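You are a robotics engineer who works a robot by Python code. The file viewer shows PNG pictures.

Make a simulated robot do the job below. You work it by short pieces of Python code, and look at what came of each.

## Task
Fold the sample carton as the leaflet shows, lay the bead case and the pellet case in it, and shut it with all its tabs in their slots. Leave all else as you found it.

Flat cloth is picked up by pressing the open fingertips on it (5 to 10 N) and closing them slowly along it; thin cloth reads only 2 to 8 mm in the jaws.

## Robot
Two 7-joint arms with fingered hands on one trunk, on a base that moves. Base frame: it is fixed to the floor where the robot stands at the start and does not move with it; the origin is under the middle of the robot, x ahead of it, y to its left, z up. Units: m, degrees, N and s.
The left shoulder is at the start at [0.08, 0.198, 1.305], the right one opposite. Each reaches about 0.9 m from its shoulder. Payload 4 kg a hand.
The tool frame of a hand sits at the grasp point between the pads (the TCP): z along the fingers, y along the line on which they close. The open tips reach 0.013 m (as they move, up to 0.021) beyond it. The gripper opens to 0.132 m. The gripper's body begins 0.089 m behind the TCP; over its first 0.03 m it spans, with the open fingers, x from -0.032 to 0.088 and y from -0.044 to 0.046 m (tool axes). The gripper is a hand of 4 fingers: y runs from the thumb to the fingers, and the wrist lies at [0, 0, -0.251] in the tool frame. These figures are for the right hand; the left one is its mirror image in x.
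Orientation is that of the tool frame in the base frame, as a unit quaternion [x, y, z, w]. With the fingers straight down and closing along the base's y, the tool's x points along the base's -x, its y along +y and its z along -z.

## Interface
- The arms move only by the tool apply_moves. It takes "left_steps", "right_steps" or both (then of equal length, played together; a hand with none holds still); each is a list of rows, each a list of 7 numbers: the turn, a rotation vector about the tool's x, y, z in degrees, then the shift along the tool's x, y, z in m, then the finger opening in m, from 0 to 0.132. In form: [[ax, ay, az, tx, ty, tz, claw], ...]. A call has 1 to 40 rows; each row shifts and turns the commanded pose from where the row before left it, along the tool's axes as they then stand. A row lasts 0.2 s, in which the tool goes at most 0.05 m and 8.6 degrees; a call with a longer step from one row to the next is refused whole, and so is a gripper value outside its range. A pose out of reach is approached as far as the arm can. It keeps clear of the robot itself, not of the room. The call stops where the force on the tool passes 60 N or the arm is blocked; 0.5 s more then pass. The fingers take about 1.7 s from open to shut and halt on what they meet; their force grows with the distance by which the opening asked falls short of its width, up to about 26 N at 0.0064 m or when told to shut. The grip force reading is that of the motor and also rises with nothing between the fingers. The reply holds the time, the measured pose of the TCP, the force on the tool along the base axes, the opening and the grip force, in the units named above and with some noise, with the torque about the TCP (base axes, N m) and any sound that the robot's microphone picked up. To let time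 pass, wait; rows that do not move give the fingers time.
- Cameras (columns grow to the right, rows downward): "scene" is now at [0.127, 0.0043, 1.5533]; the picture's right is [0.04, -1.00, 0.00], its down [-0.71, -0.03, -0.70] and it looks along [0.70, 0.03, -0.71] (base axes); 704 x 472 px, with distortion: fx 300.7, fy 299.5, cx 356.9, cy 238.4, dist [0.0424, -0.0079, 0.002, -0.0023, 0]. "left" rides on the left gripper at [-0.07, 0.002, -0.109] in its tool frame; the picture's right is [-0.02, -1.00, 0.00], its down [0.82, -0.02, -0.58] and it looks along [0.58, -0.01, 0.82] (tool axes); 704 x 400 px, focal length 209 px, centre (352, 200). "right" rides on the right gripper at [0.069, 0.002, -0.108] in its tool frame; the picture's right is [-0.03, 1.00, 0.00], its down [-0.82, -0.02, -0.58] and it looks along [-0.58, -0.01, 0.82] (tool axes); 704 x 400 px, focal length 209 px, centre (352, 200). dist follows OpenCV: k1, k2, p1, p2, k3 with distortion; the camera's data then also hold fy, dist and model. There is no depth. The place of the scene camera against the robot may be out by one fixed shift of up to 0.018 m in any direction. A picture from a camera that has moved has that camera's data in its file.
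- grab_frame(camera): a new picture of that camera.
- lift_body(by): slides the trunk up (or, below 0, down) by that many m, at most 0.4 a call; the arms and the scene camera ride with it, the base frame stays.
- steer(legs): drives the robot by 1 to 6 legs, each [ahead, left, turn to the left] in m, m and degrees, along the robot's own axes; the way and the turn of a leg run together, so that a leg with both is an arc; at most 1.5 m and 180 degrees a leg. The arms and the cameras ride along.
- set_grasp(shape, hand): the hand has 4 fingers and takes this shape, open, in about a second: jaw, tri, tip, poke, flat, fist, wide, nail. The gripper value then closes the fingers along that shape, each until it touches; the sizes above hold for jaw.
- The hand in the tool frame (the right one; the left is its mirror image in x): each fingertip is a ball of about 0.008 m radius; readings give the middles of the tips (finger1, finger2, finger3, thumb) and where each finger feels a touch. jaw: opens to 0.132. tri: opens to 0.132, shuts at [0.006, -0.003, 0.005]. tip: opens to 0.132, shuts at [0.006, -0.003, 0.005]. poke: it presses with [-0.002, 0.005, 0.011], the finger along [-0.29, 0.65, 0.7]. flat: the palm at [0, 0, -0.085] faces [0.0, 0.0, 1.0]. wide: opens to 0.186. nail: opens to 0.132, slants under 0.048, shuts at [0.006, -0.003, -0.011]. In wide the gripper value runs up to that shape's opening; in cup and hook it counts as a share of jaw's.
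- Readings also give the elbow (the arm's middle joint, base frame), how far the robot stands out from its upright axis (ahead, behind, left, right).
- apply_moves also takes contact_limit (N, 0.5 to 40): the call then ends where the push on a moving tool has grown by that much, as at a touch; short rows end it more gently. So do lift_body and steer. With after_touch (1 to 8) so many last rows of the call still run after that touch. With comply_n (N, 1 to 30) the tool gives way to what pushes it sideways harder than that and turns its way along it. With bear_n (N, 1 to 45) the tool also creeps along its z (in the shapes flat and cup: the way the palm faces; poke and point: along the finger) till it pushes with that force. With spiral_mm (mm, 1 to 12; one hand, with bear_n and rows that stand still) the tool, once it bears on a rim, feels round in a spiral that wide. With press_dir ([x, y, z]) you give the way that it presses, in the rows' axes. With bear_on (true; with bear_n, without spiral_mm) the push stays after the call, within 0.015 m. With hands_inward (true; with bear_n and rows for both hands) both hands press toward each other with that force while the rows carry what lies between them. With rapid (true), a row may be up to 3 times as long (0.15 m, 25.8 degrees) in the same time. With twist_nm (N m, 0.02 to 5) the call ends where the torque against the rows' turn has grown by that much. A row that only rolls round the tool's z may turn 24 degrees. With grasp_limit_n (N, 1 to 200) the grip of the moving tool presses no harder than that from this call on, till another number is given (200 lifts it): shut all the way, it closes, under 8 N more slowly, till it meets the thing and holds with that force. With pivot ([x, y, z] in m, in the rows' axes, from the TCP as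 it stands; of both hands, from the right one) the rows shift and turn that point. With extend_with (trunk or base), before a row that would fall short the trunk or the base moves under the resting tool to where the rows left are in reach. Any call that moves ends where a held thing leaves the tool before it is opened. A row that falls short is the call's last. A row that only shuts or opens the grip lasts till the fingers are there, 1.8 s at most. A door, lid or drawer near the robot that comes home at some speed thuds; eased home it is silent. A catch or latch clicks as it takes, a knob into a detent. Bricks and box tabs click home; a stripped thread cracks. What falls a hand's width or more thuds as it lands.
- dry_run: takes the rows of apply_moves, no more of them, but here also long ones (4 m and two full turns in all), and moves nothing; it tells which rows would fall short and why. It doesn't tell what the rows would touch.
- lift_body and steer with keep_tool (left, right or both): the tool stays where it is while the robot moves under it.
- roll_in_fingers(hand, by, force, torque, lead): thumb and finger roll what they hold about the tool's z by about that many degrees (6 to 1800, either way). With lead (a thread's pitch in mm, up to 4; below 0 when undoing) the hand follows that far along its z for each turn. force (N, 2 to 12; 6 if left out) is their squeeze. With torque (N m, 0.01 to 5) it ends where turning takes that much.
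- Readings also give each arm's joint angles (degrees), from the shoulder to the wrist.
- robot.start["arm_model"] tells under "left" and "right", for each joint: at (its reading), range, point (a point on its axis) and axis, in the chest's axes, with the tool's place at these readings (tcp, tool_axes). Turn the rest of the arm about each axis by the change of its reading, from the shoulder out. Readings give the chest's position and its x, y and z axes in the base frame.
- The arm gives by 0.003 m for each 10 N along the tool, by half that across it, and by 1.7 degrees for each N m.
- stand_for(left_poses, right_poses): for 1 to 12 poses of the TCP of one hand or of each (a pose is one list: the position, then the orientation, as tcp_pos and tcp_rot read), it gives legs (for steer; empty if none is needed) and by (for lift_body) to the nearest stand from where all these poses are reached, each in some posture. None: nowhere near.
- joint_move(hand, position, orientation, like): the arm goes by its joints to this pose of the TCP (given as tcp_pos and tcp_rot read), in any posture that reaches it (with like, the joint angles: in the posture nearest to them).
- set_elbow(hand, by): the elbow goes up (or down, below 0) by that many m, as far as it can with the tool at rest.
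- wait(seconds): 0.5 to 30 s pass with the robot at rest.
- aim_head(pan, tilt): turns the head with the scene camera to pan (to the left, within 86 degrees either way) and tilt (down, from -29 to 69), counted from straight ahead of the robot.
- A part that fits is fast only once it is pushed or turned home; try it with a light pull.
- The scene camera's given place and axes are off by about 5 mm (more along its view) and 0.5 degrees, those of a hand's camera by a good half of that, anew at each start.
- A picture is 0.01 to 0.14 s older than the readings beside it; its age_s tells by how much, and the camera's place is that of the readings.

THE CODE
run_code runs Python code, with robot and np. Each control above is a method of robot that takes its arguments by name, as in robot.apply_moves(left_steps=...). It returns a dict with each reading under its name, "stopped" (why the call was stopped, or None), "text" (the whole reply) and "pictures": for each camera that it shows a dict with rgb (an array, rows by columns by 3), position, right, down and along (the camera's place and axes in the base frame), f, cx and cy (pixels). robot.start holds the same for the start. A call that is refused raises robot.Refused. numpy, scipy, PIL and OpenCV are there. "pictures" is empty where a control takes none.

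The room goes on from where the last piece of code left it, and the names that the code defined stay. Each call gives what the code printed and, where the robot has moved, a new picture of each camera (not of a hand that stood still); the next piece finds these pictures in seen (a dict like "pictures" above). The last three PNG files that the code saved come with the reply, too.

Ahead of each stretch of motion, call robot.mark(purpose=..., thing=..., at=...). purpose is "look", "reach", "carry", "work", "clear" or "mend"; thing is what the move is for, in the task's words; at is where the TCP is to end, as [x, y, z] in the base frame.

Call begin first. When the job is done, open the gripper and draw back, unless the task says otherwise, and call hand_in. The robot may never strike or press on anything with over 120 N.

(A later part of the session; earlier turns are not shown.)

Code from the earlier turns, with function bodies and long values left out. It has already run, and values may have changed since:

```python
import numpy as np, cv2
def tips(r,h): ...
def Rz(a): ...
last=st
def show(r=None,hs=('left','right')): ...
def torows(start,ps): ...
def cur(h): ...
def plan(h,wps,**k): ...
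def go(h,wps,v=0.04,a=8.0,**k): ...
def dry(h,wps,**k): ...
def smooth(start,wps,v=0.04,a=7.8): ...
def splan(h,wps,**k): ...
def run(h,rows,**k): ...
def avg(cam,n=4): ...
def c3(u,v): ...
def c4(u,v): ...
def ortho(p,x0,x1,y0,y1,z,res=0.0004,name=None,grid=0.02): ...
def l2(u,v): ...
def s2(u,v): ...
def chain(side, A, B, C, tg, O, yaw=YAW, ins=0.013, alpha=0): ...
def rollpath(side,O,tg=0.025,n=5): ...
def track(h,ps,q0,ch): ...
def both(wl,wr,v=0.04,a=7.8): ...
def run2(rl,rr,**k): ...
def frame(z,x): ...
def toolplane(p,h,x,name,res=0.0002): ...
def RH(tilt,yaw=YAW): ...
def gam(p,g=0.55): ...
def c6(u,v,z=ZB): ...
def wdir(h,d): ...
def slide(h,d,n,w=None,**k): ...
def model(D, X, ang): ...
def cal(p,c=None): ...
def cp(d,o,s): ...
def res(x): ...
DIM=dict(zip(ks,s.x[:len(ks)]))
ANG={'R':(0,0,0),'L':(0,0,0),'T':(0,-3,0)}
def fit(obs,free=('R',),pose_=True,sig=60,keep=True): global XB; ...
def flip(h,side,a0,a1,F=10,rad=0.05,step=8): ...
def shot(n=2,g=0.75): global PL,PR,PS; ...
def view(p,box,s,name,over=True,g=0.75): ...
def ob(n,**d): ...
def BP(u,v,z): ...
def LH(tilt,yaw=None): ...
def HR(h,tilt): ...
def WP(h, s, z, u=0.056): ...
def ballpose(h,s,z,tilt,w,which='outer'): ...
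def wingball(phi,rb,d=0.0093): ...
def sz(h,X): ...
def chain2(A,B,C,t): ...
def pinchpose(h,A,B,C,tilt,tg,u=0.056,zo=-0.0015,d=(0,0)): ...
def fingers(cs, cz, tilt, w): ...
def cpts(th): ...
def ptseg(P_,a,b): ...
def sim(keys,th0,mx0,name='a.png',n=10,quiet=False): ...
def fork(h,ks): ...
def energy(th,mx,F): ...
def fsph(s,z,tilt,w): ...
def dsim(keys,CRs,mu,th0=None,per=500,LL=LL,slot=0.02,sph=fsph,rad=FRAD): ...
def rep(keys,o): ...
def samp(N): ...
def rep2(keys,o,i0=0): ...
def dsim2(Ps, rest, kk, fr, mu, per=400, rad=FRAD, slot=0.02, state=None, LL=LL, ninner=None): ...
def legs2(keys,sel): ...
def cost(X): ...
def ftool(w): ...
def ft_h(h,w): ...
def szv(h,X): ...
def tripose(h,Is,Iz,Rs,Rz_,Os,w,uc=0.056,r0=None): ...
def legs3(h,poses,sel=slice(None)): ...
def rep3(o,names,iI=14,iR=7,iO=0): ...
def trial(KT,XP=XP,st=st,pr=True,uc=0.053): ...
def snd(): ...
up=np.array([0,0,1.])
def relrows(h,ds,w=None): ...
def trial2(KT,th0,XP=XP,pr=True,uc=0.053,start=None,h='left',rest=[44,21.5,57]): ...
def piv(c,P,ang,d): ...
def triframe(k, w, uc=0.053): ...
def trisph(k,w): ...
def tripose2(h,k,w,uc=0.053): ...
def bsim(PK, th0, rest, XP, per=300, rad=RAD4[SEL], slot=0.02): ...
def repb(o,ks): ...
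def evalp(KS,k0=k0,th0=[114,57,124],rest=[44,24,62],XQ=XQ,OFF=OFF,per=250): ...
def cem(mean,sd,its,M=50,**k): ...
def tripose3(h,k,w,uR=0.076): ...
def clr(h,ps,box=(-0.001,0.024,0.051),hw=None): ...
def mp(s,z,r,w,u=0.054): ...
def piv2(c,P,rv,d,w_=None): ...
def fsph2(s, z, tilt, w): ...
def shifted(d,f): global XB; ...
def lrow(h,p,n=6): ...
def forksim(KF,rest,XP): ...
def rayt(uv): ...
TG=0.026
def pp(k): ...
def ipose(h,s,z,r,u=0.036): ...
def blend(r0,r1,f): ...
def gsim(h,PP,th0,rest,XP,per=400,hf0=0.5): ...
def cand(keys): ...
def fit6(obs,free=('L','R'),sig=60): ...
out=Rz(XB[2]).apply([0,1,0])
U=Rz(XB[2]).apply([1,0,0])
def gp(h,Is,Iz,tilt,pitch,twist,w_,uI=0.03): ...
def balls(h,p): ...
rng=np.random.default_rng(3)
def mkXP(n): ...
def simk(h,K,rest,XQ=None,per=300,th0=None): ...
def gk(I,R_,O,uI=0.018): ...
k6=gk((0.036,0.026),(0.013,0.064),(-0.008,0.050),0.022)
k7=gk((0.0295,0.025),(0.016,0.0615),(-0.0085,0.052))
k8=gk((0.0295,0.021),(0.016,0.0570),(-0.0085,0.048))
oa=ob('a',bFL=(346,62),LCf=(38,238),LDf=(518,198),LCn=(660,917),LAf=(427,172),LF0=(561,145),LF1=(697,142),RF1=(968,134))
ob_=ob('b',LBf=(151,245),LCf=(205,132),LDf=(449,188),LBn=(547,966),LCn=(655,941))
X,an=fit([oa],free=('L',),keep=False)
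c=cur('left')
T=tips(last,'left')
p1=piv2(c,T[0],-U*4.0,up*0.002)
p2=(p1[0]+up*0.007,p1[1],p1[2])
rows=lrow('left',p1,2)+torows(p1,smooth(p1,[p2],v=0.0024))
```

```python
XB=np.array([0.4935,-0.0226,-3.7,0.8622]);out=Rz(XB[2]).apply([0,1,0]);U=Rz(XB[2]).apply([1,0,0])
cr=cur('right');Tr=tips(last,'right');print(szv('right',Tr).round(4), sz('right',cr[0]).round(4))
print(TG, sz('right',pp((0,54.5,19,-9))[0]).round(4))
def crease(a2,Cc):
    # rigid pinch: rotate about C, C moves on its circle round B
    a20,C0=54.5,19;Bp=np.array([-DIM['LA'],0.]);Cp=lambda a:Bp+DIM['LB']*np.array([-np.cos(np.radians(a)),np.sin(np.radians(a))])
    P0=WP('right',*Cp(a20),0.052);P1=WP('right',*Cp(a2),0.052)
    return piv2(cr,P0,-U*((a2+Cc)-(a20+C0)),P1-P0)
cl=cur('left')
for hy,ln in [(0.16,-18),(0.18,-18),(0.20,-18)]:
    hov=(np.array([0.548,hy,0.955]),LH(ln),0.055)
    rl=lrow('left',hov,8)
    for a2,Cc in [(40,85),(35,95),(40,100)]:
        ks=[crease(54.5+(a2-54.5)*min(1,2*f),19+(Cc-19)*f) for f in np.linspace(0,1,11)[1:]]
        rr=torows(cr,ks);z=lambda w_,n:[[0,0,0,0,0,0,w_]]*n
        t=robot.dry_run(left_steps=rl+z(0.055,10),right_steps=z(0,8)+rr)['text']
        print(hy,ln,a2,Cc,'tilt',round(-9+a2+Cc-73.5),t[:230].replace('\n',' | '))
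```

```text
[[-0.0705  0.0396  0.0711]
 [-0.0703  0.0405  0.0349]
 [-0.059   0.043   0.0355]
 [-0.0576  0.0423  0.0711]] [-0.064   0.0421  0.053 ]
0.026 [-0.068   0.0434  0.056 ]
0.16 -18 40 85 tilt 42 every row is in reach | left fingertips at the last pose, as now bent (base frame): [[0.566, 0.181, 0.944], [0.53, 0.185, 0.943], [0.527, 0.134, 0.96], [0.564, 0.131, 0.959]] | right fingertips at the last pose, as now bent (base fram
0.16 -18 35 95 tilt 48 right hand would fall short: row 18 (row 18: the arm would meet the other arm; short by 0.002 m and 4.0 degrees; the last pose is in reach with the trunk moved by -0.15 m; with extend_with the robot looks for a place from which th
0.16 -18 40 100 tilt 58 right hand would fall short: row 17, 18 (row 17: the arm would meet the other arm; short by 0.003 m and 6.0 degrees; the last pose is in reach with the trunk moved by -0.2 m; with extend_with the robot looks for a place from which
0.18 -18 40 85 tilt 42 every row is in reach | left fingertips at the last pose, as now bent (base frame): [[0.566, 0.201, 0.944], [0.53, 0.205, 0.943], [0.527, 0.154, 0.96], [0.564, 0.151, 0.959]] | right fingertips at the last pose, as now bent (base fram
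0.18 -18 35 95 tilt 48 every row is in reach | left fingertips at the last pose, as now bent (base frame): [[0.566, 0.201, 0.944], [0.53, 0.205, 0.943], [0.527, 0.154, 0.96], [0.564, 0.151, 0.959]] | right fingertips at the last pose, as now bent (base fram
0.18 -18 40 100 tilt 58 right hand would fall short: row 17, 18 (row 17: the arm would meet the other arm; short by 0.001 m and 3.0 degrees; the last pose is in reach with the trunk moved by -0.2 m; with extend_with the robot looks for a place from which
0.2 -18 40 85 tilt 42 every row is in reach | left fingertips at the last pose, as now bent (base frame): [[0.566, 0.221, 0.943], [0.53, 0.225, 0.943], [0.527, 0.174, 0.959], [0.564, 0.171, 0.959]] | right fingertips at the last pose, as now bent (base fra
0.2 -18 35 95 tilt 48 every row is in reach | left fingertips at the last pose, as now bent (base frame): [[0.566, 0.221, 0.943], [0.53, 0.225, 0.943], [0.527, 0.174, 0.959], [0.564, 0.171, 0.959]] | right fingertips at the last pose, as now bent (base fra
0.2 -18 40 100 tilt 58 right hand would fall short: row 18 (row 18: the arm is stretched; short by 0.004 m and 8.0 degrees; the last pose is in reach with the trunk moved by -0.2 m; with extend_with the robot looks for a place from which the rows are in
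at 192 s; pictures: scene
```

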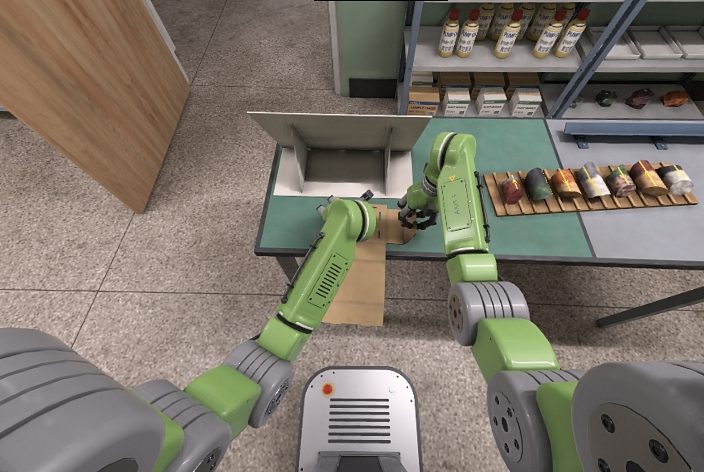

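```python
cl=cur('left');hov=(np.array([0.548,0.19,0.955]),LH(-18),0.05)
ps=[(cl[0]+up*0.003-out*0.0015,cl[1],0.046),(cl[0]+up*0.014-out*0.002,cl[1],0.055),(cl[0]+up*0.042-out*0.001,cl[1],0.055)]
pl=ps+smooth(ps[-1],[hov],v=0.03,a=7.8)
print(clr('left',pl))
rl=torows(cl,pl)
ks=[]
for f in np.linspace(0,1,13)[1:]:
    p=crease(54.5+(35-54.5)*min(1,2*f),19+(96-19)*f);ks.append((p[0]-up*0.003*min(1,3*f),p[1],0.0))
rr=torows(cr,ks);d0=7
rr=z(0.0,d0)+rr;rl=rl+z(0.05,len(rr)-len(rl))
t=robot.dry_run(left_steps=rl,right_steps=rr)['text'];print(len(rl),t[:300])
if t.startswith('every'):
    robot.mark(purpose='work',thing='sample carton: crease the right inner wall',at=[float(x) for x in ks[-1][0]])
    run2(rl,rr);show();snd()
    ANG['L']=(93,87,93);ANG['R']=(0,35,96)
    shot(3);view(PL,(330,10,704,260),2.8,'a.png',True);view(PS,(305,170,430,260),8,'b.png',True)
```

```text
[(np.float64(2.3), 14), (np.float64(6.0), 14), (np.float64(10.3), 14), (np.float64(10.0), 14), (np.float64(12.8), 14), (np.float64(17.1), 14), (np.float64(21.6), 14), (np.float64(26.2), 14), (np.float64(31.2), 14), (np.float64(37.7), 14), (np.float64(45.4), 14)]
19 every row is in reach
left fingertips at the last pose, as now bent (base frame): [[0.566, 0.211, 0.943], [0.53, 0.215, 0.943], [0.527, 0.164, 0.959], [0.564, 0.161, 0.959]]
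right fingertips at the last pose, as now bent (base frame): [[0.559, -0.079, 0.89], [0.524, -0.076, 0.89], [0.524, -0.067, 0.
t 196.9 stopped None base [0.004, 0.0471, -0.0] chest [0.0093, 0.047, 1.397]
left pos [0.5463, 0.1896, 0.9561] x [-1.    0.07 -0.01] z [-0.01 -0.31 -0.95] F [0.0, 0.3, 0.6] w 0.0495 gf 0.1 q [3.0, 10.1, 28.7, 71.7, 142.5, 144.0, -147.0]
right pos [0.543, -0.0714, 0.8856] x [ 1.   -0.08 -0.  ] z [-0.06 -0.72 -0.69] F [0.0, 1.6, 3.7] w 0.0147 gf 23.6 q [-29.0, 39.2, 11.0, 22.2, 98.5, 124.8, -97.6]
right_touch: [[0.0174, 0.0013, -0.0001], [-0.018, 0.0024, -0.0002], [-0.0184, -0.0004, -0.0003], [0.0183, -0.0025, 0.0014]]
left joints allow a turn about the tool's z of: [0.0, -10.0]
right joints allow a turn about the tool's z of: [60.0, -80.0]
stops so far: 1
[]
at 197 s; pictures: scene, right, left, a.png, b.png
```

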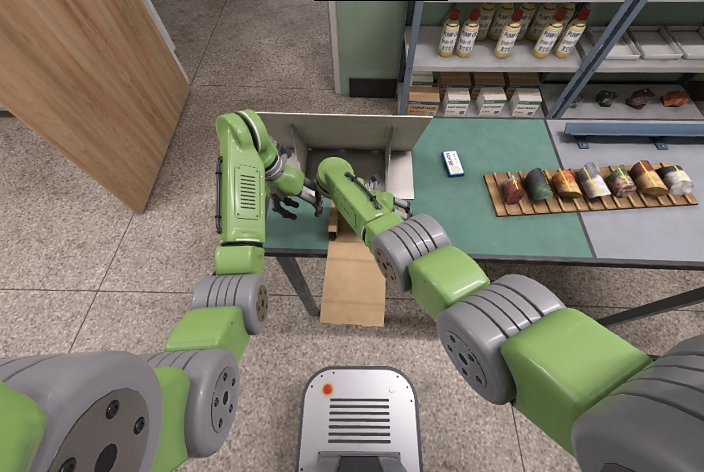

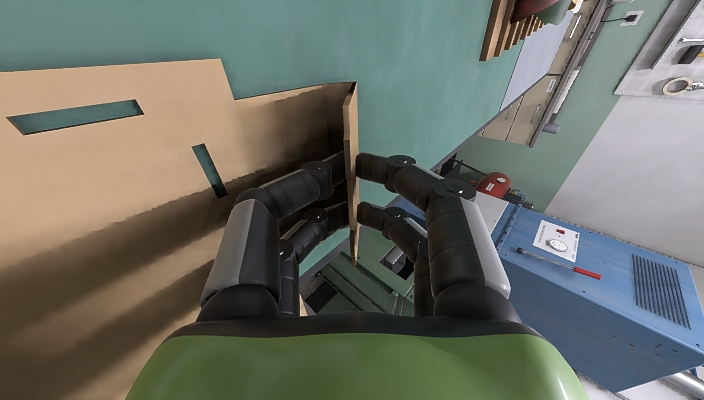

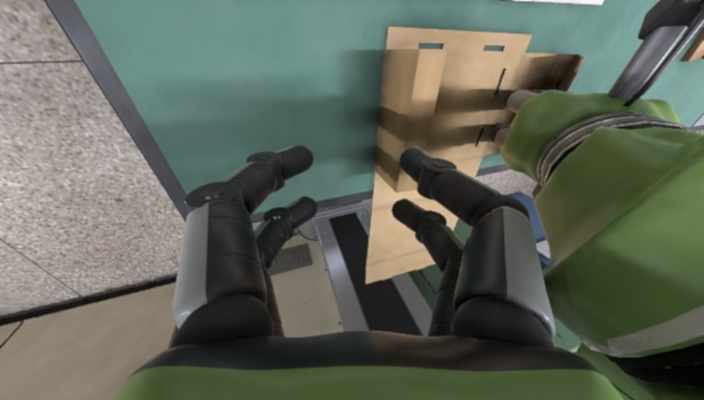

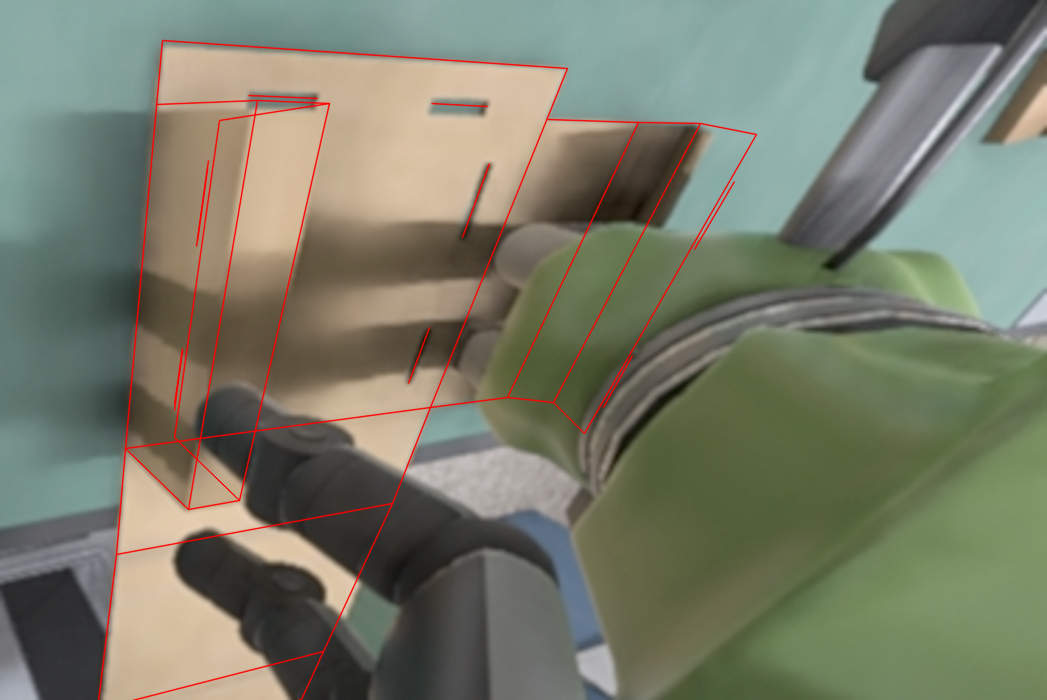

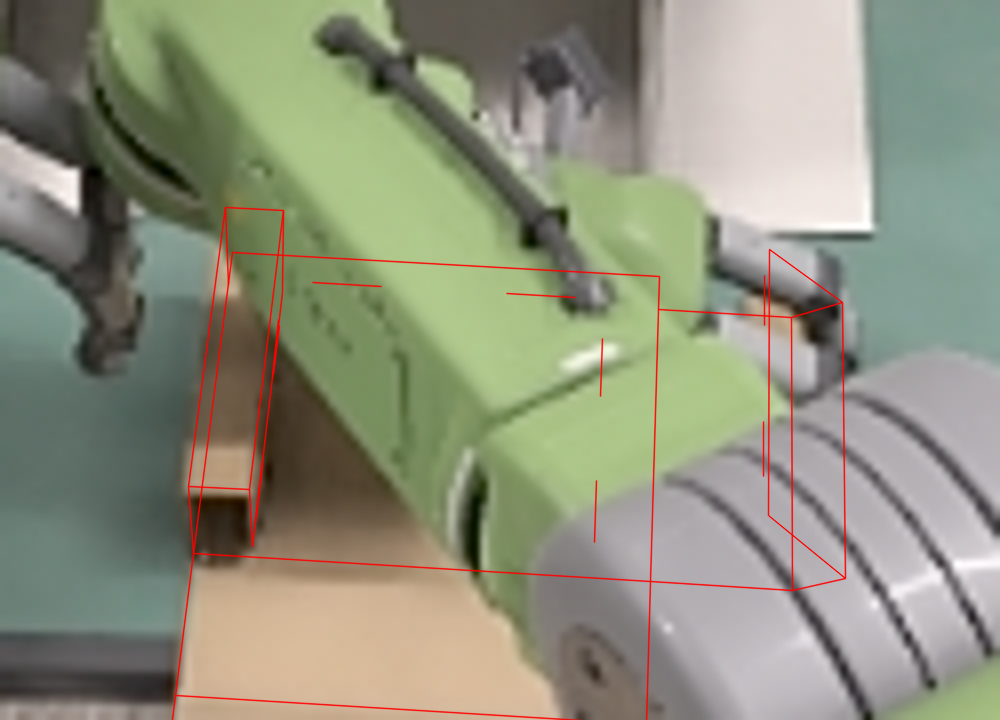

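```python
view(PR,(170,30,420,290),4,'a.png',False)
print(szv('right',tips(last,'right')).round(4))
```

```text
[[-0.0489  0.0285  0.0714]
 [-0.0491  0.0297  0.035 ]
 [-0.041   0.0201  0.0352]
 [-0.042   0.0181  0.0705]]
at 197 s; pictures: a.png
```

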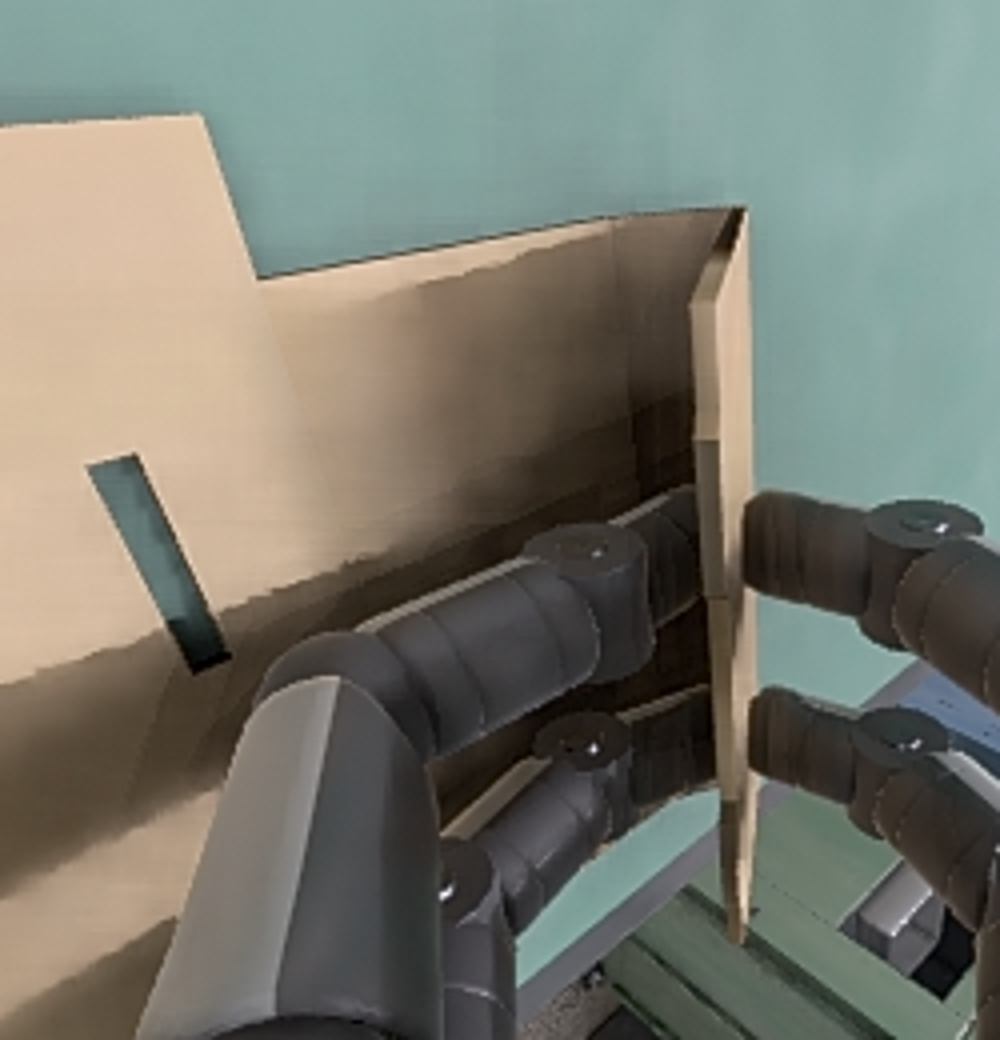

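```python
oa=ob('a',bFR=(202,115),RAf=(258,279),RBf=(612,217),RCf=(745,209),RDf=(704,304),RS3=(112,459),RS2=(212,666))
X,an=fit([oa],free=('R',),keep=False);print(cpts(an['R']).round(4))
```

```text
pose [ 0.4931 -0.0236 -3.4829  0.8622] {'R': array([  0.3,  25.3, 117.2])} rms 0.4
[[ 0.      0.    ]
 [-0.0487  0.0003]
 [-0.0669  0.009 ]
 [-0.0276  0.0388]]
at 197 s; pictures: none, as the robot has not moved
```

```python
XB=np.array([0.4932,-0.0232,-3.55,0.8622]);out=Rz(XB[2]).apply([0,1,0]);U=Rz(XB[2]).apply([1,0,0])
cr=cur('right');cl=cur('left')
def crease(a2,Cc,a20=25.3,C0=117.2):
    Bp=np.array([-DIM['LA'],0.]);Cp=lambda a:Bp+DIM['LB']*np.array([-np.cos(np.radians(a)),np.sin(np.radians(a))])
    P0=WP('right',*Cp(a20),0.052);P1=WP('right',*Cp(a2),0.052)
    return piv2(cr,P0,-U*((a2+Cc)-(a20+C0)),P1-P0)
ks=[crease(25.3+(52-25.3)*f,117.2+(62-117.2)*f) for f in np.linspace(0,1,8)[1:]]
rr=torows(cr,ks)
hold=gp('left',0.038,0.009,2,0,0,0.04,0.038);above=(hold[0]+up*0.058,hold[1],0.04)
pl=smooth(cl,[above],v=0.02,a=5);rl=z(0.05,3)+torows(cl,pl);print(len(rl),len(rr),clr('left',pl))
rr=rr+z(0,len(rl)-len(rr)) if len(rl)>len(rr) else rr
t=robot.dry_run(left_steps=rl,right_steps=rr)['text'];print(t[:400])
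```

```text
8 7 [(np.float64(35.5), 14), (np.float64(27.4), 14), (np.float64(20.8), 14), (np.float64(14.4), 14), (np.float64(13.3), 21)]
every row is in reach
left fingertips at the last pose, as now bent (base frame): [[0.579, 0.153, 0.93], [0.543, 0.156, 0.929], [0.539, 0.089, 0.928], [0.576, 0.088, 0.927]]
right fingertips at the last pose, as now bent (base frame): [[0.559, -0.084, 0.903], [0.523, -0.082, 0.904], [0.524, -0.07, 0.9], [0.56, -0.072, 0.898]]
at 197 s; pictures: scene
```

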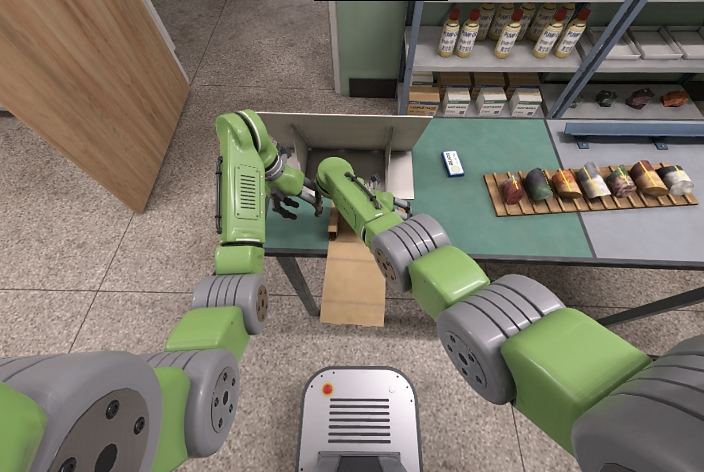

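```python
robot.mark(purpose='reach',thing='sample carton: hold the base by the left wall',at=[float(x) for x in above[0]])
run2(rl,rr);show();snd()
ANG['R']=(0,50,62)
shot(3);view(PL,(200,10,704,300),2.1,'a.png',True);view(PR,(0,20,440,330),2.4,'b.png',True)
```

```text
t 199.7 stopped None base [0.004, 0.0471, -0.0] chest [0.0107, 0.046, 1.3968]
left pos [0.5576, 0.1202, 0.9356] x [-1.    0.06  0.01] z [-0.    0.04 -1.  ] F [-0.3, -0.3, 0.5] w 0.0396 gf 0.0 q [-15.6, 16.4, 25.0, 65.3, 126.2, 136.9, -130.2]
right pos [0.5416, -0.0784, 0.9008] x [ 1.   -0.08 -0.01] z [-0.03 -0.31 -0.95] F [1.0, 0.7, 0.2] w 0.0143 gf 23.9 q [-18.2, 10.0, 38.5, 47.3, 116.7, 129.0, -116.6]
right_touch: [[0.0176, 0.001, 0.0011], [-0.0184, 0.0022, 0.001], [-0.018, -0.0008, -0.0003], [0.0183, -0.0021, 0.0008]]
left joints allow a turn about the tool's z of: [40.0, -300.0]
right joints allow a turn about the tool's z of: [290.0, -60.0]
stops so far: 1
[]
at 200 s; pictures: scene, right, left, a.png, b.png
```

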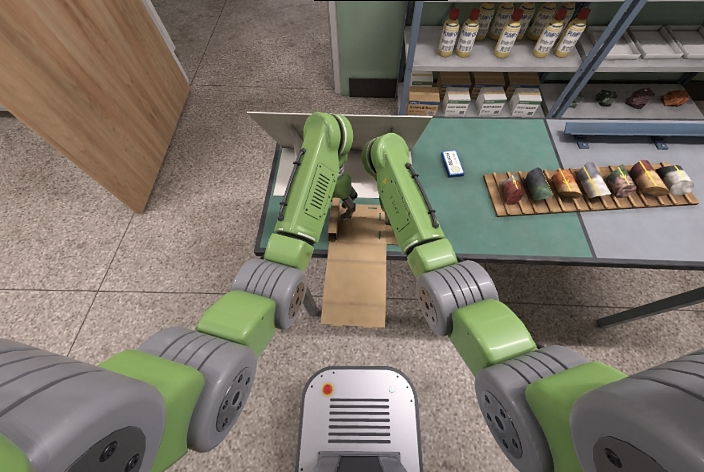

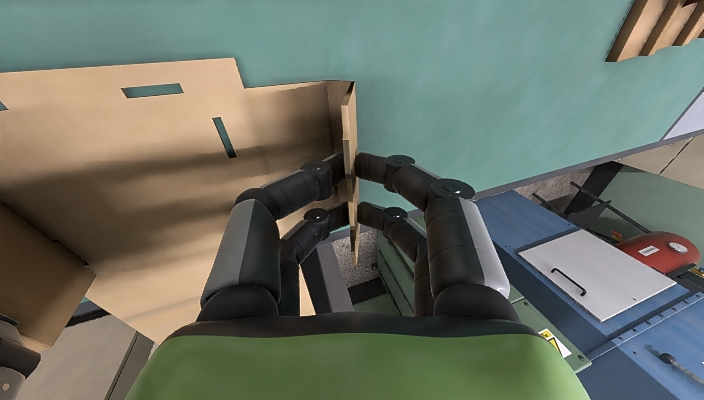

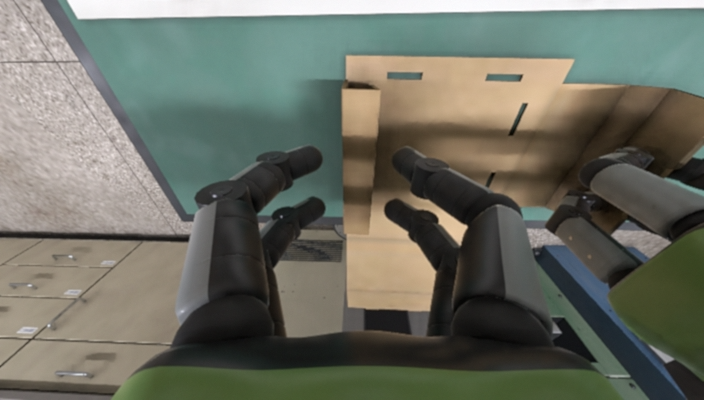

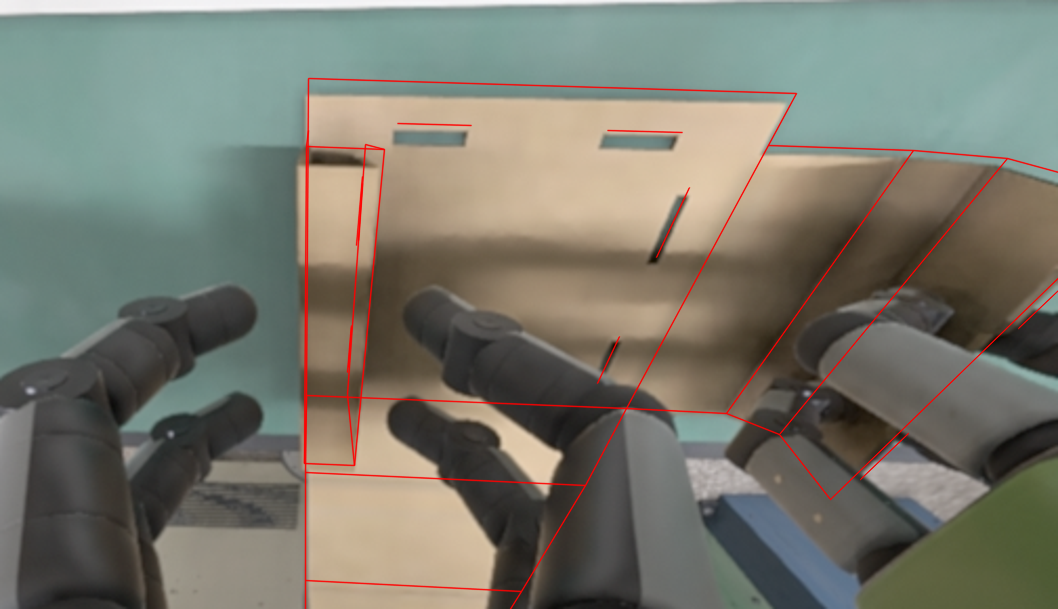

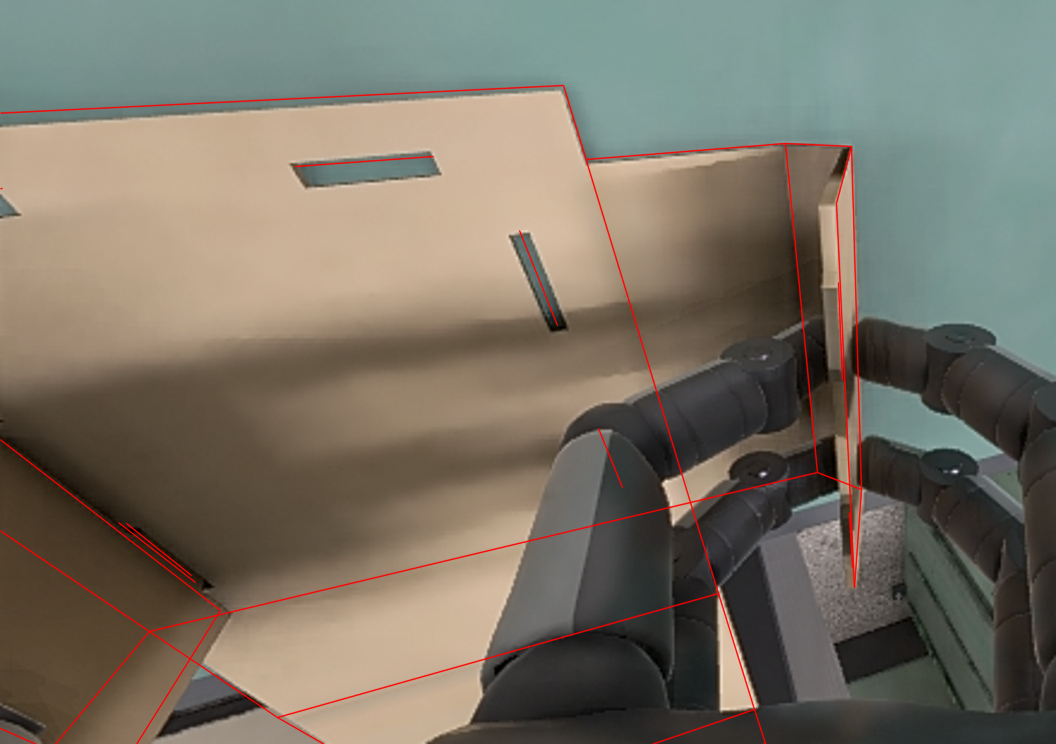

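```python
oa=ob('a',bFL=(306,96),bFR=(787,104),LF0=(394,137),LF1=(467,138),RF1=(602,141),RF0=(676,142),RS3=(683,197),RS2=(653,262),LBf=(298,165),LCf=(376,166),RBf=(908,158),RCf=(998,166))
ob_=ob('b',bFR=(563,90),RAf=(588,162),RBf=(785,147),RCf=(850,147),RDf=(827,206),RS3=(519,234),RS2=(559,329),RF1=(298,175),RF0=(436,164))
fit([oa,ob_],free=('L','R'))
out=Rz(XB[2]).apply([0,1,0]);U=Rz(XB[2]).apply([1,0,0])
cl=cur('left');hold=gp('left',0.038,0.009,2,0,0,0.04,0.038);print(cl[0],hold[0])
pl=smooth(cl,[(hold[0]+up*0.004,hold[1],0.04)],v=0.016)+[(hold[0]-up*0.0005,hold[1],0.04),(hold[0]-up*0.004,hold[1],0.04)]
print(clr('left',pl))
robot.mark(purpose='work',thing='sample carton: hold the base down',at=[float(x) for x in hold[0]])
run('left',torows(cl,pl));show();print(szv('left',tips(last,'left')).round(4))
```

```text
pose [ 0.4914 -0.0242 -2.6587  0.8622] {'L': array([91.4, 85.6, 93. ]), 'R': array([-0.8, 47.4, 67.3])} rms 1.06
[0.5576 0.1202 0.9356] [0.5542 0.121  0.8765]
[(np.float64(6.7), 14), (np.float64(6.2), 14), (np.float64(6.1), 14), (np.float64(6.0), 14), (np.float64(6.0), 14), (np.float64(6.0), 14)]
t 201.4 stopped None base [0.004, 0.0471, -0.0] chest [0.0062, 0.0456, 1.4042]
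left pos [0.5562, 0.1193, 0.877] x [-1.    0.05 -0.  ] z [ 0.    0.02 -1.  ] F [-3.3, -0.2, 13.0] w 0.0397 gf 0.0 q [-15.4, 18.4, 16.6, 62.0, 137.6, 120.1, -118.3]
right pos [0.5407, -0.0775, 0.9025] x [ 1.   -0.08 -0.01] z [-0.04 -0.31 -0.95] F [0.7, 0.5, -0.3] w 0.0143 gf 24.4 q [-18.2, 10.6, 37.8, 46.1, 118.1, 127.2, -115.1]
left_touch: [-, -, [0.0181, -0.0269, 0.0142], [-0.0172, -0.0295, 0.0143]]
right_touch: [[0.0183, 0.0007, 0.0012], [-0.0192, 0.0023, 0.0009], [-0.018, -0.0011, 0.0003], [0.0173, -0.002, 0.0005]]
left joints allow a turn about the tool's z of: [50.0, -290.0]
stops so far: 1
[[-0.0164  0.0117  0.0764]
 [-0.0164  0.0119  0.0401]
 [ 0.0387  0.0113  0.0401]
 [ 0.0388  0.0103  0.0763]]
at 201 s; pictures: scene, left
```

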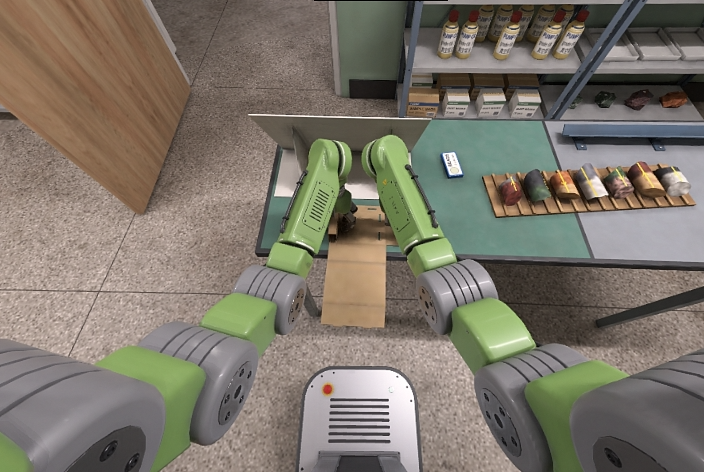

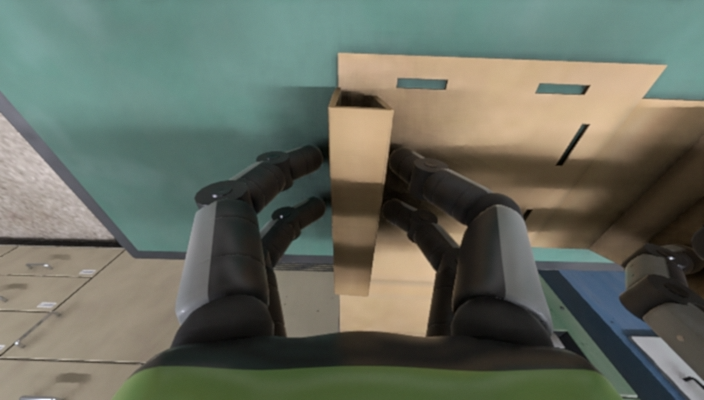

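```python
def gr(h,Rs,Rz_,tilt,pitch,twist,w_,uR=0.074):
    p,r,_=gp(h,0,0,tilt,pitch,twist,w_);return (WP(h,Rs,Rz_,uR)-r.apply(ft_h(h,w_)[7]),r,w_)
def onrim(A,B,r,d=0.009):
    a,b=np.radians([A,A+B]);return np.array([-DIM['LA']*np.cos(a)-r*np.cos(b)-d*np.sin(b),DIM['LA']*np.sin(a)+r*np.sin(b)-d*np.cos(b)])
XR=np.c_[rng.uniform(.02,.08,20),rng.uniform(.03,.10,20),rng.uniform(.02,.06,20),rng.uniform(.015,.08,20),rng.uniform(.01,.04,20),rng.uniform(.015,.05,20),rng.uniform(.4,.7,20)]
KR=[(-0.076,0.009,-15,0,0,0.075),
    (*onrim(3,49,0.0195),-15,0,0,0.075),
    (*onrim(22,54,0.017),-15,0,0,0.072),
    (*onrim(45,57,0.0145),-15,0,0,0.066),
    (*onrim(68,60,0.012),-12,4,3,0.052),
    (*onrim(86,62,0.011),-4,20,14,0.040)]
PR_=[gr('right',*k) for k in KR]+[gp('right',*k) for k in (k6,k7,k8)]
o=gsim('right',PR_,[0,47,67],[0,47,67],XR,per=350,hf0=0.0)
for p in PR_: print((balls('right',p)*1e3).round(0).astype(int).tolist())
```

```text
[20, 36, -68, 12, -68, 12] A   1..  4 B  47.. 54 C  67.. 67 t  53.. 58 tip -38..-34  59.. 62 FI   0..  0 FR   0..  1 FO   0..  1 oth   0..  0
[27, 55, -58, 33, -58, 33] A  20.. 24 B  47.. 59 C  67.. 67 t  69.. 74 tip -14.. -9  64.. 72 FI   0..  0 FR   0..  1 FO   0..  1 oth   0..  0
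[39, 72, -40, 50, -40, 50] A  42.. 48 B  47.. 63 C  67.. 67 t  71.. 72 tip  16.. 18  59.. 71 FI   0..  0 FR   1..  1 FO   1..  1 oth   0..  0
[47, 71, -18, 60, -19, 57] A  62.. 71 B  47.. 74 C  67.. 67 t  45.. 52 tip  37.. 43  37.. 59 FI   0..  0 FR   0..  1 FO   1..  3 oth   0..  0
[48, 49, 1, 62, -7, 49] A  71.. 92 B  52..113 C  62.. 74 t  14.. 31 tip  24.. 59  -0.. 31 FI   0..  2 FR   0..  0 FO   3.. 23 oth   0..  0
[36, 26, 13, 64, -8, 50] A  70.. 91 B  69..118 C  52.. 96 t  25.. 35 tip  24.. 36   0..  8 FI   0..  3 FR   0..  0 FO   1.. 17 oth   0..  0
[30, 25, 16, 62, -9, 52] A  58.. 90 B  77..115 C  52..100 t  24.. 38 tip  22.. 31  -1..  9 FI   0..  7 FR   0..  2 FO   1.. 11 oth   0..  0
[30, 21, 16, 57, -8, 48] A  58.. 90 B  87..125 C  51.. 92 t  28.. 37 tip  21.. 27  -1..  2 FI   0..  8 FR   0..  5 FO   2.. 22 oth   0..  0
[[12, 33, 38], [-76, 9, 74], [-76, 9, 38], [12, 33, 74]]
[[20, 36, 38], [-68, 12, 74], [-68, 12, 38], [20, 36, 74]]
[[27, 55, 38], [-58, 33, 74], [-58, 33, 38], [27, 55, 74]]
[[39, 72, 38], [-40, 50, 74], [-40, 50, 38], [39, 72, 74]]
[[47, 71, 35], [-18, 60, 74], [-19, 57, 38], [49, 74, 70]]
[[48, 49, 28], [1, 62, 74], [-7, 49, 41], [56, 61, 61]]
[[36, 26, 22], [13, 64, 71], [-8, 50, 45], [57, 40, 48]]
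[[30, 25, 18], [16, 62, 70], [-9, 52, 45], [54, 35, 43]]
[[30, 21, 18], [16, 57, 71], [-8, 48, 46], [54, 30, 43]]
at 201 s; pictures: none, as the robot has not moved
```

```python
def kRO(I,R_,O,uR=0.074):
    k=gk(I,R_,O);return (*R_,*k[2:6],uR)
KR=[(-0.076,0.009,-15,0,0,0.075),
    (*onrim(3,49,0.0195),-15,0,0,0.075),
    (*onrim(22,54,0.017),-15,0,0,0.072),
    (*onrim(45,57,0.0145),-15,0,3,0.066),
    (*onrim(68,60,0.013),-13,6,16,0.056),
    kRO((0.046,0.054),tuple(onrim(84,61,0.012)),(-0.019,0.054)),
    kRO((0.044,0.034),tuple(onrim(93,63,0.012)),(-0.012,0.052)),
    kRO((0.036,0.026),(0.0135,0.063),(-0.009,0.051))]
print(np.round(KR[5:],4))
PR_=[gr('right',*k) for k in KR]+[gp('right',*k) for k in (k7,k8)]
o=gsim('right',PR_,[0,47,67],[0,47,67],XR,per=350,hf0=0.0)
for p in PR_: print((balls('right',p)*1e3).round(0).astype(int).tolist())
cr=cur('right')
mid=gr('right',-0.073,0.030,2,0,0,0.06)
rows=torows(cr,smooth(cr,[mid]+PR_,v=0.012,a=6));print(len(rows));print(robot.dry_run(right_steps=rows[:40])['text'][:600])
```

```text
[[-0.0004  0.0627 -7.5091 11.758  32.8967  0.0607  0.074 ]
 [ 0.0098  0.0617  2.5751 21.6469 36.4552  0.0546  0.074 ]
 [ 0.0135  0.063   9.5597 31.4964 34.1224  0.0426  0.074 ]]
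[20, 36, -68, 12, -68, 12] A   1..  4 B  47.. 54 C  67.. 67 t  53.. 58 tip -38..-34  59.. 62 FI   0..  0 FR   0..  1 FO   0..  1 oth   0..  0
[27, 55, -58, 33, -58, 33] A  20.. 24 B  47.. 59 C  67.. 67 t  69.. 74 tip -14.. -9  64.. 72 FI   0..  0 FR   0..  1 FO   0..  1 oth   0..  0
[37, 71, -40, 50, -42, 50] A  42.. 48 B  47.. 63 C  67.. 67 t  69.. 71 tip  16.. 18  59.. 71 FI   0..  0 FR   1..  2 FO   0..  0 oth   0..  0
[42, 69, -17, 61, -26, 55] A  62.. 71 B  49.. 71 C  67.. 67 t  44.. 47 tip  37.. 43  41.. 58 FI   0..  0 FR   1..  3 FO   0..  0 oth   0..  0
[46, 54, 0, 63, -19, 54] A  69.. 86 B  53.. 86 C  67.. 68 t  33.. 35 tip  38.. 55  21.. 40 FI   0..  1 FR   2..  3 FO   0..  3 oth   0..  0
[44, 34, 10, 62, -12, 52] A  76.. 89 B  71.. 87 C  67.. 75 t  33.. 39 tip  39.. 47  15.. 17 FI   0..  1 FR   1..  2 FO   0.. 22 oth   0..  0
[36, 26, 13, 63, -9, 51] A  77.. 89 B  75.. 92 C  67.. 89 t  30.. 36 tip  33.. 36   5.. 10 FI   0..  2 FR   0..  0 FO   2.. 29 oth   0..  0
[30, 25, 16, 62, -9, 52] A  77.. 90 B  77..101 C  68..100 t  28.. 30 tip  22.. 30   3..  4 FI   1..  3 FR   0..  2 FO   1.. 24 oth   0..  0
[30, 21, 16, 57, -8, 48] A  70.. 90 B  87..118 C  53.. 92 t  28.. 32 tip  21.. 28  -0..  0 FI   0..  1 FR   0..  5 FO   2.. 18 oth   0..  0
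[[12, 33, 38], [-76, 9, 74], [-76, 9, 38], [12, 33, 74]]
[[20, 36, 38], [-68, 12, 74], [-68, 12, 38], [20, 36, 74]]
[[27, 55, 38], [-58, 33, 74], [-58, 33, 38], [27, 55, 74]]
[[37, 71, 34], [-40, 50, 74], [-42, 50, 38], [39, 72, 70]]
[[42, 69, 20], [-17, 61, 74], [-26, 55, 40], [51, 74, 54]]
[[46, 54, 4], [0, 63, 74], [-19, 54, 44], [65, 63, 33]]
[[44, 34, 8], [10, 62, 74], [-12, 52, 47], [66, 44, 35]]
[[36, 26, 21], [13, 63, 74], [-9, 51, 49], [58, 38, 46]]
[[30, 25, 18], [16, 62, 70], [-9, 52, 45], [54, 35, 43]]
[[30, 21, 18], [16, 57, 71], [-8, 48, 46], [54, 30, 43]]
22
every row is in reach
right fingertips at the last pose, as now bent (base frame): [[0.551, 0.005, 0.911], [0.525, -0.019, 0.903], [0.519, -0.009, 0.897], [0.545, 0.014, 0.903]]
at 201 s; pictures: scene
```

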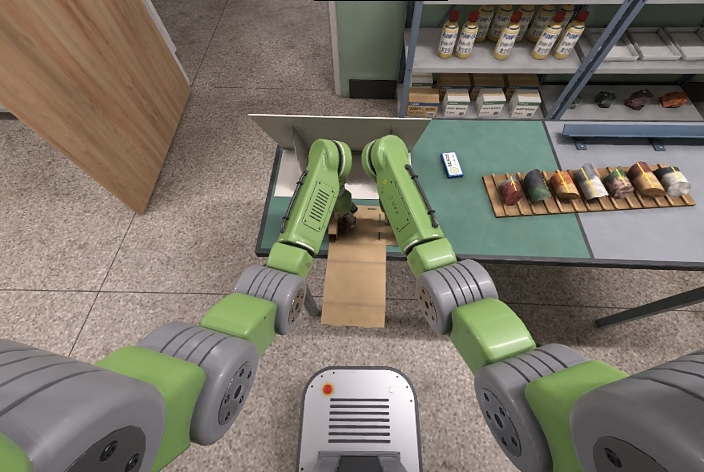

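```python
cr=cur('right')
op=(cr[0]-out*0.002,cr[1],0.03)
ps=[op]+smooth(op,[mid,PR_[0]],v=0.012,a=7)
print([(balls('right',p)*1e3).round(0).astype(int)[[0,1],:2].tolist() for p in ps])
robot.mark(purpose='reach',thing='sample carton: under the right wing\'s rim',at=[float(x) for x in PR_[0][0]])
run('right',torows(cr,ps),grasp_limit_n=14);show();print(szv('right',tips(last,'right')).round(4))
shot(3);view(PR,(100,20,540,330),2.4,'b.png',True)
```

```text
[[[-32, 29], [-77, 43]], [[-15, 27], [-73, 39]], [[-1, 27], [-72, 33]], [[6, 28], [-74, 26]], [[9, 30], [-75, 18]], [[12, 33], [-76, 9]]]
t 203.1 stopped None base [0.004, 0.0471, 0.1] chest [0.0073, 0.045, 1.4041]
left pos [0.5563, 0.1207, 0.8778] x [-1.    0.04  0.  ] z [-0.    0.02 -1.  ] F [-3.0, 1.2, 15.6] w 0.0408 gf 0.1 q [-15.3, 18.5, 16.6, 61.9, 137.6, 120.3, -118.6]
right pos [0.5462, -0.06, 0.8878] x [ 1.   -0.05 -0.  ] z [ 0.01  0.26 -0.97] F [0.8, 0.1, 1.8] w 0.0753 gf 0.1 q [-3.4, 5.3, 34.3, 57.4, 155.8, 117.0, -121.6]
left_touch: [-, -, [0.0182, -0.0262, 0.0137], [-0.0187, -0.0308, 0.015]]
right_touch: [[0.0187, 0.0562, 0.0127], [-0.0184, 0.0572, 0.0133], -, -]
right joints allow a turn about the tool's z of: [290.0, -50.0]
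stops so far: 1
[[-0.0837  0.0077  0.074 ]
 [-0.084   0.0074  0.0389]
 [ 0.0094  0.0314  0.0378]
 [ 0.0097  0.0326  0.0745]]
at 204 s; pictures: scene, right, b.png
```

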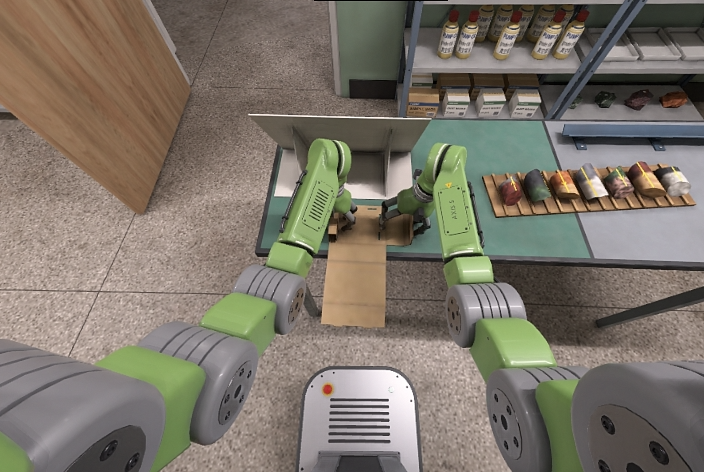

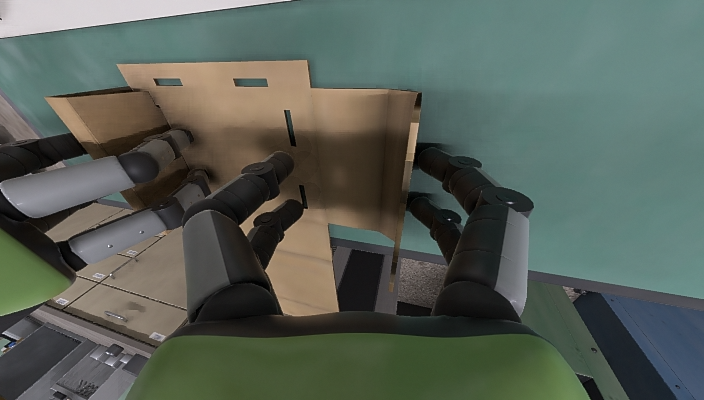

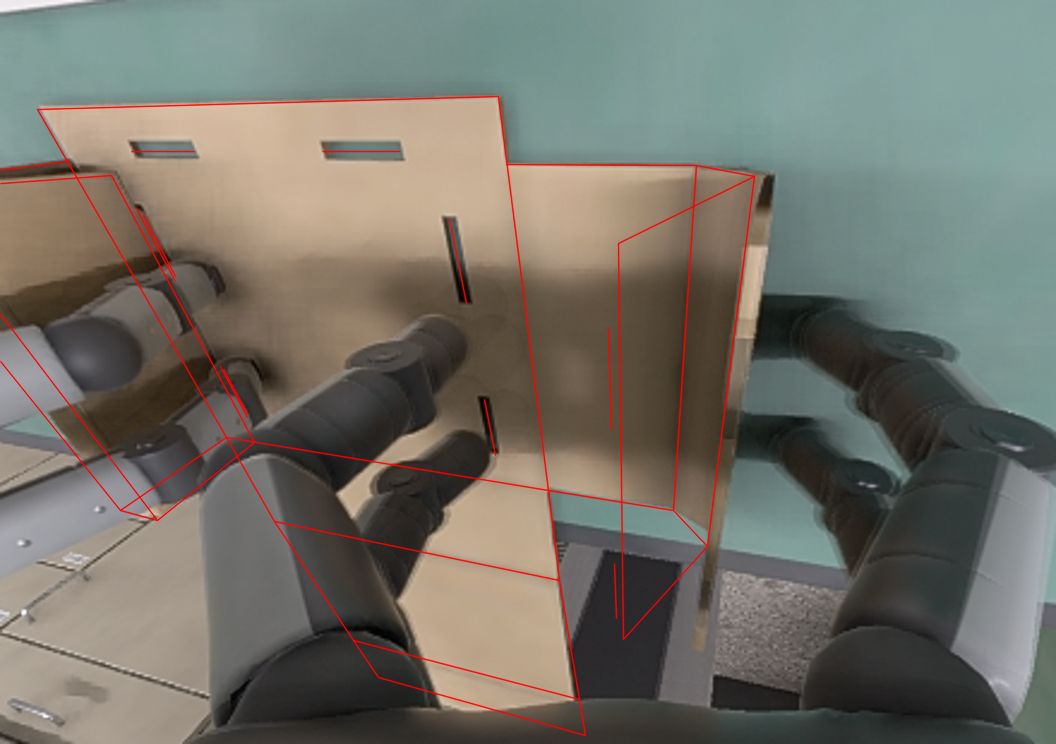

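```python
shot(4);view(PR,(270,40,470,310),4,'a.png',False);view(PS,(360,190,440,260),11,'b.png',False)
view(PL,(0,0,704,400),1.5,'c.png',False)
```

```text
at 204 s; pictures: a.png, b.png, c.png
```

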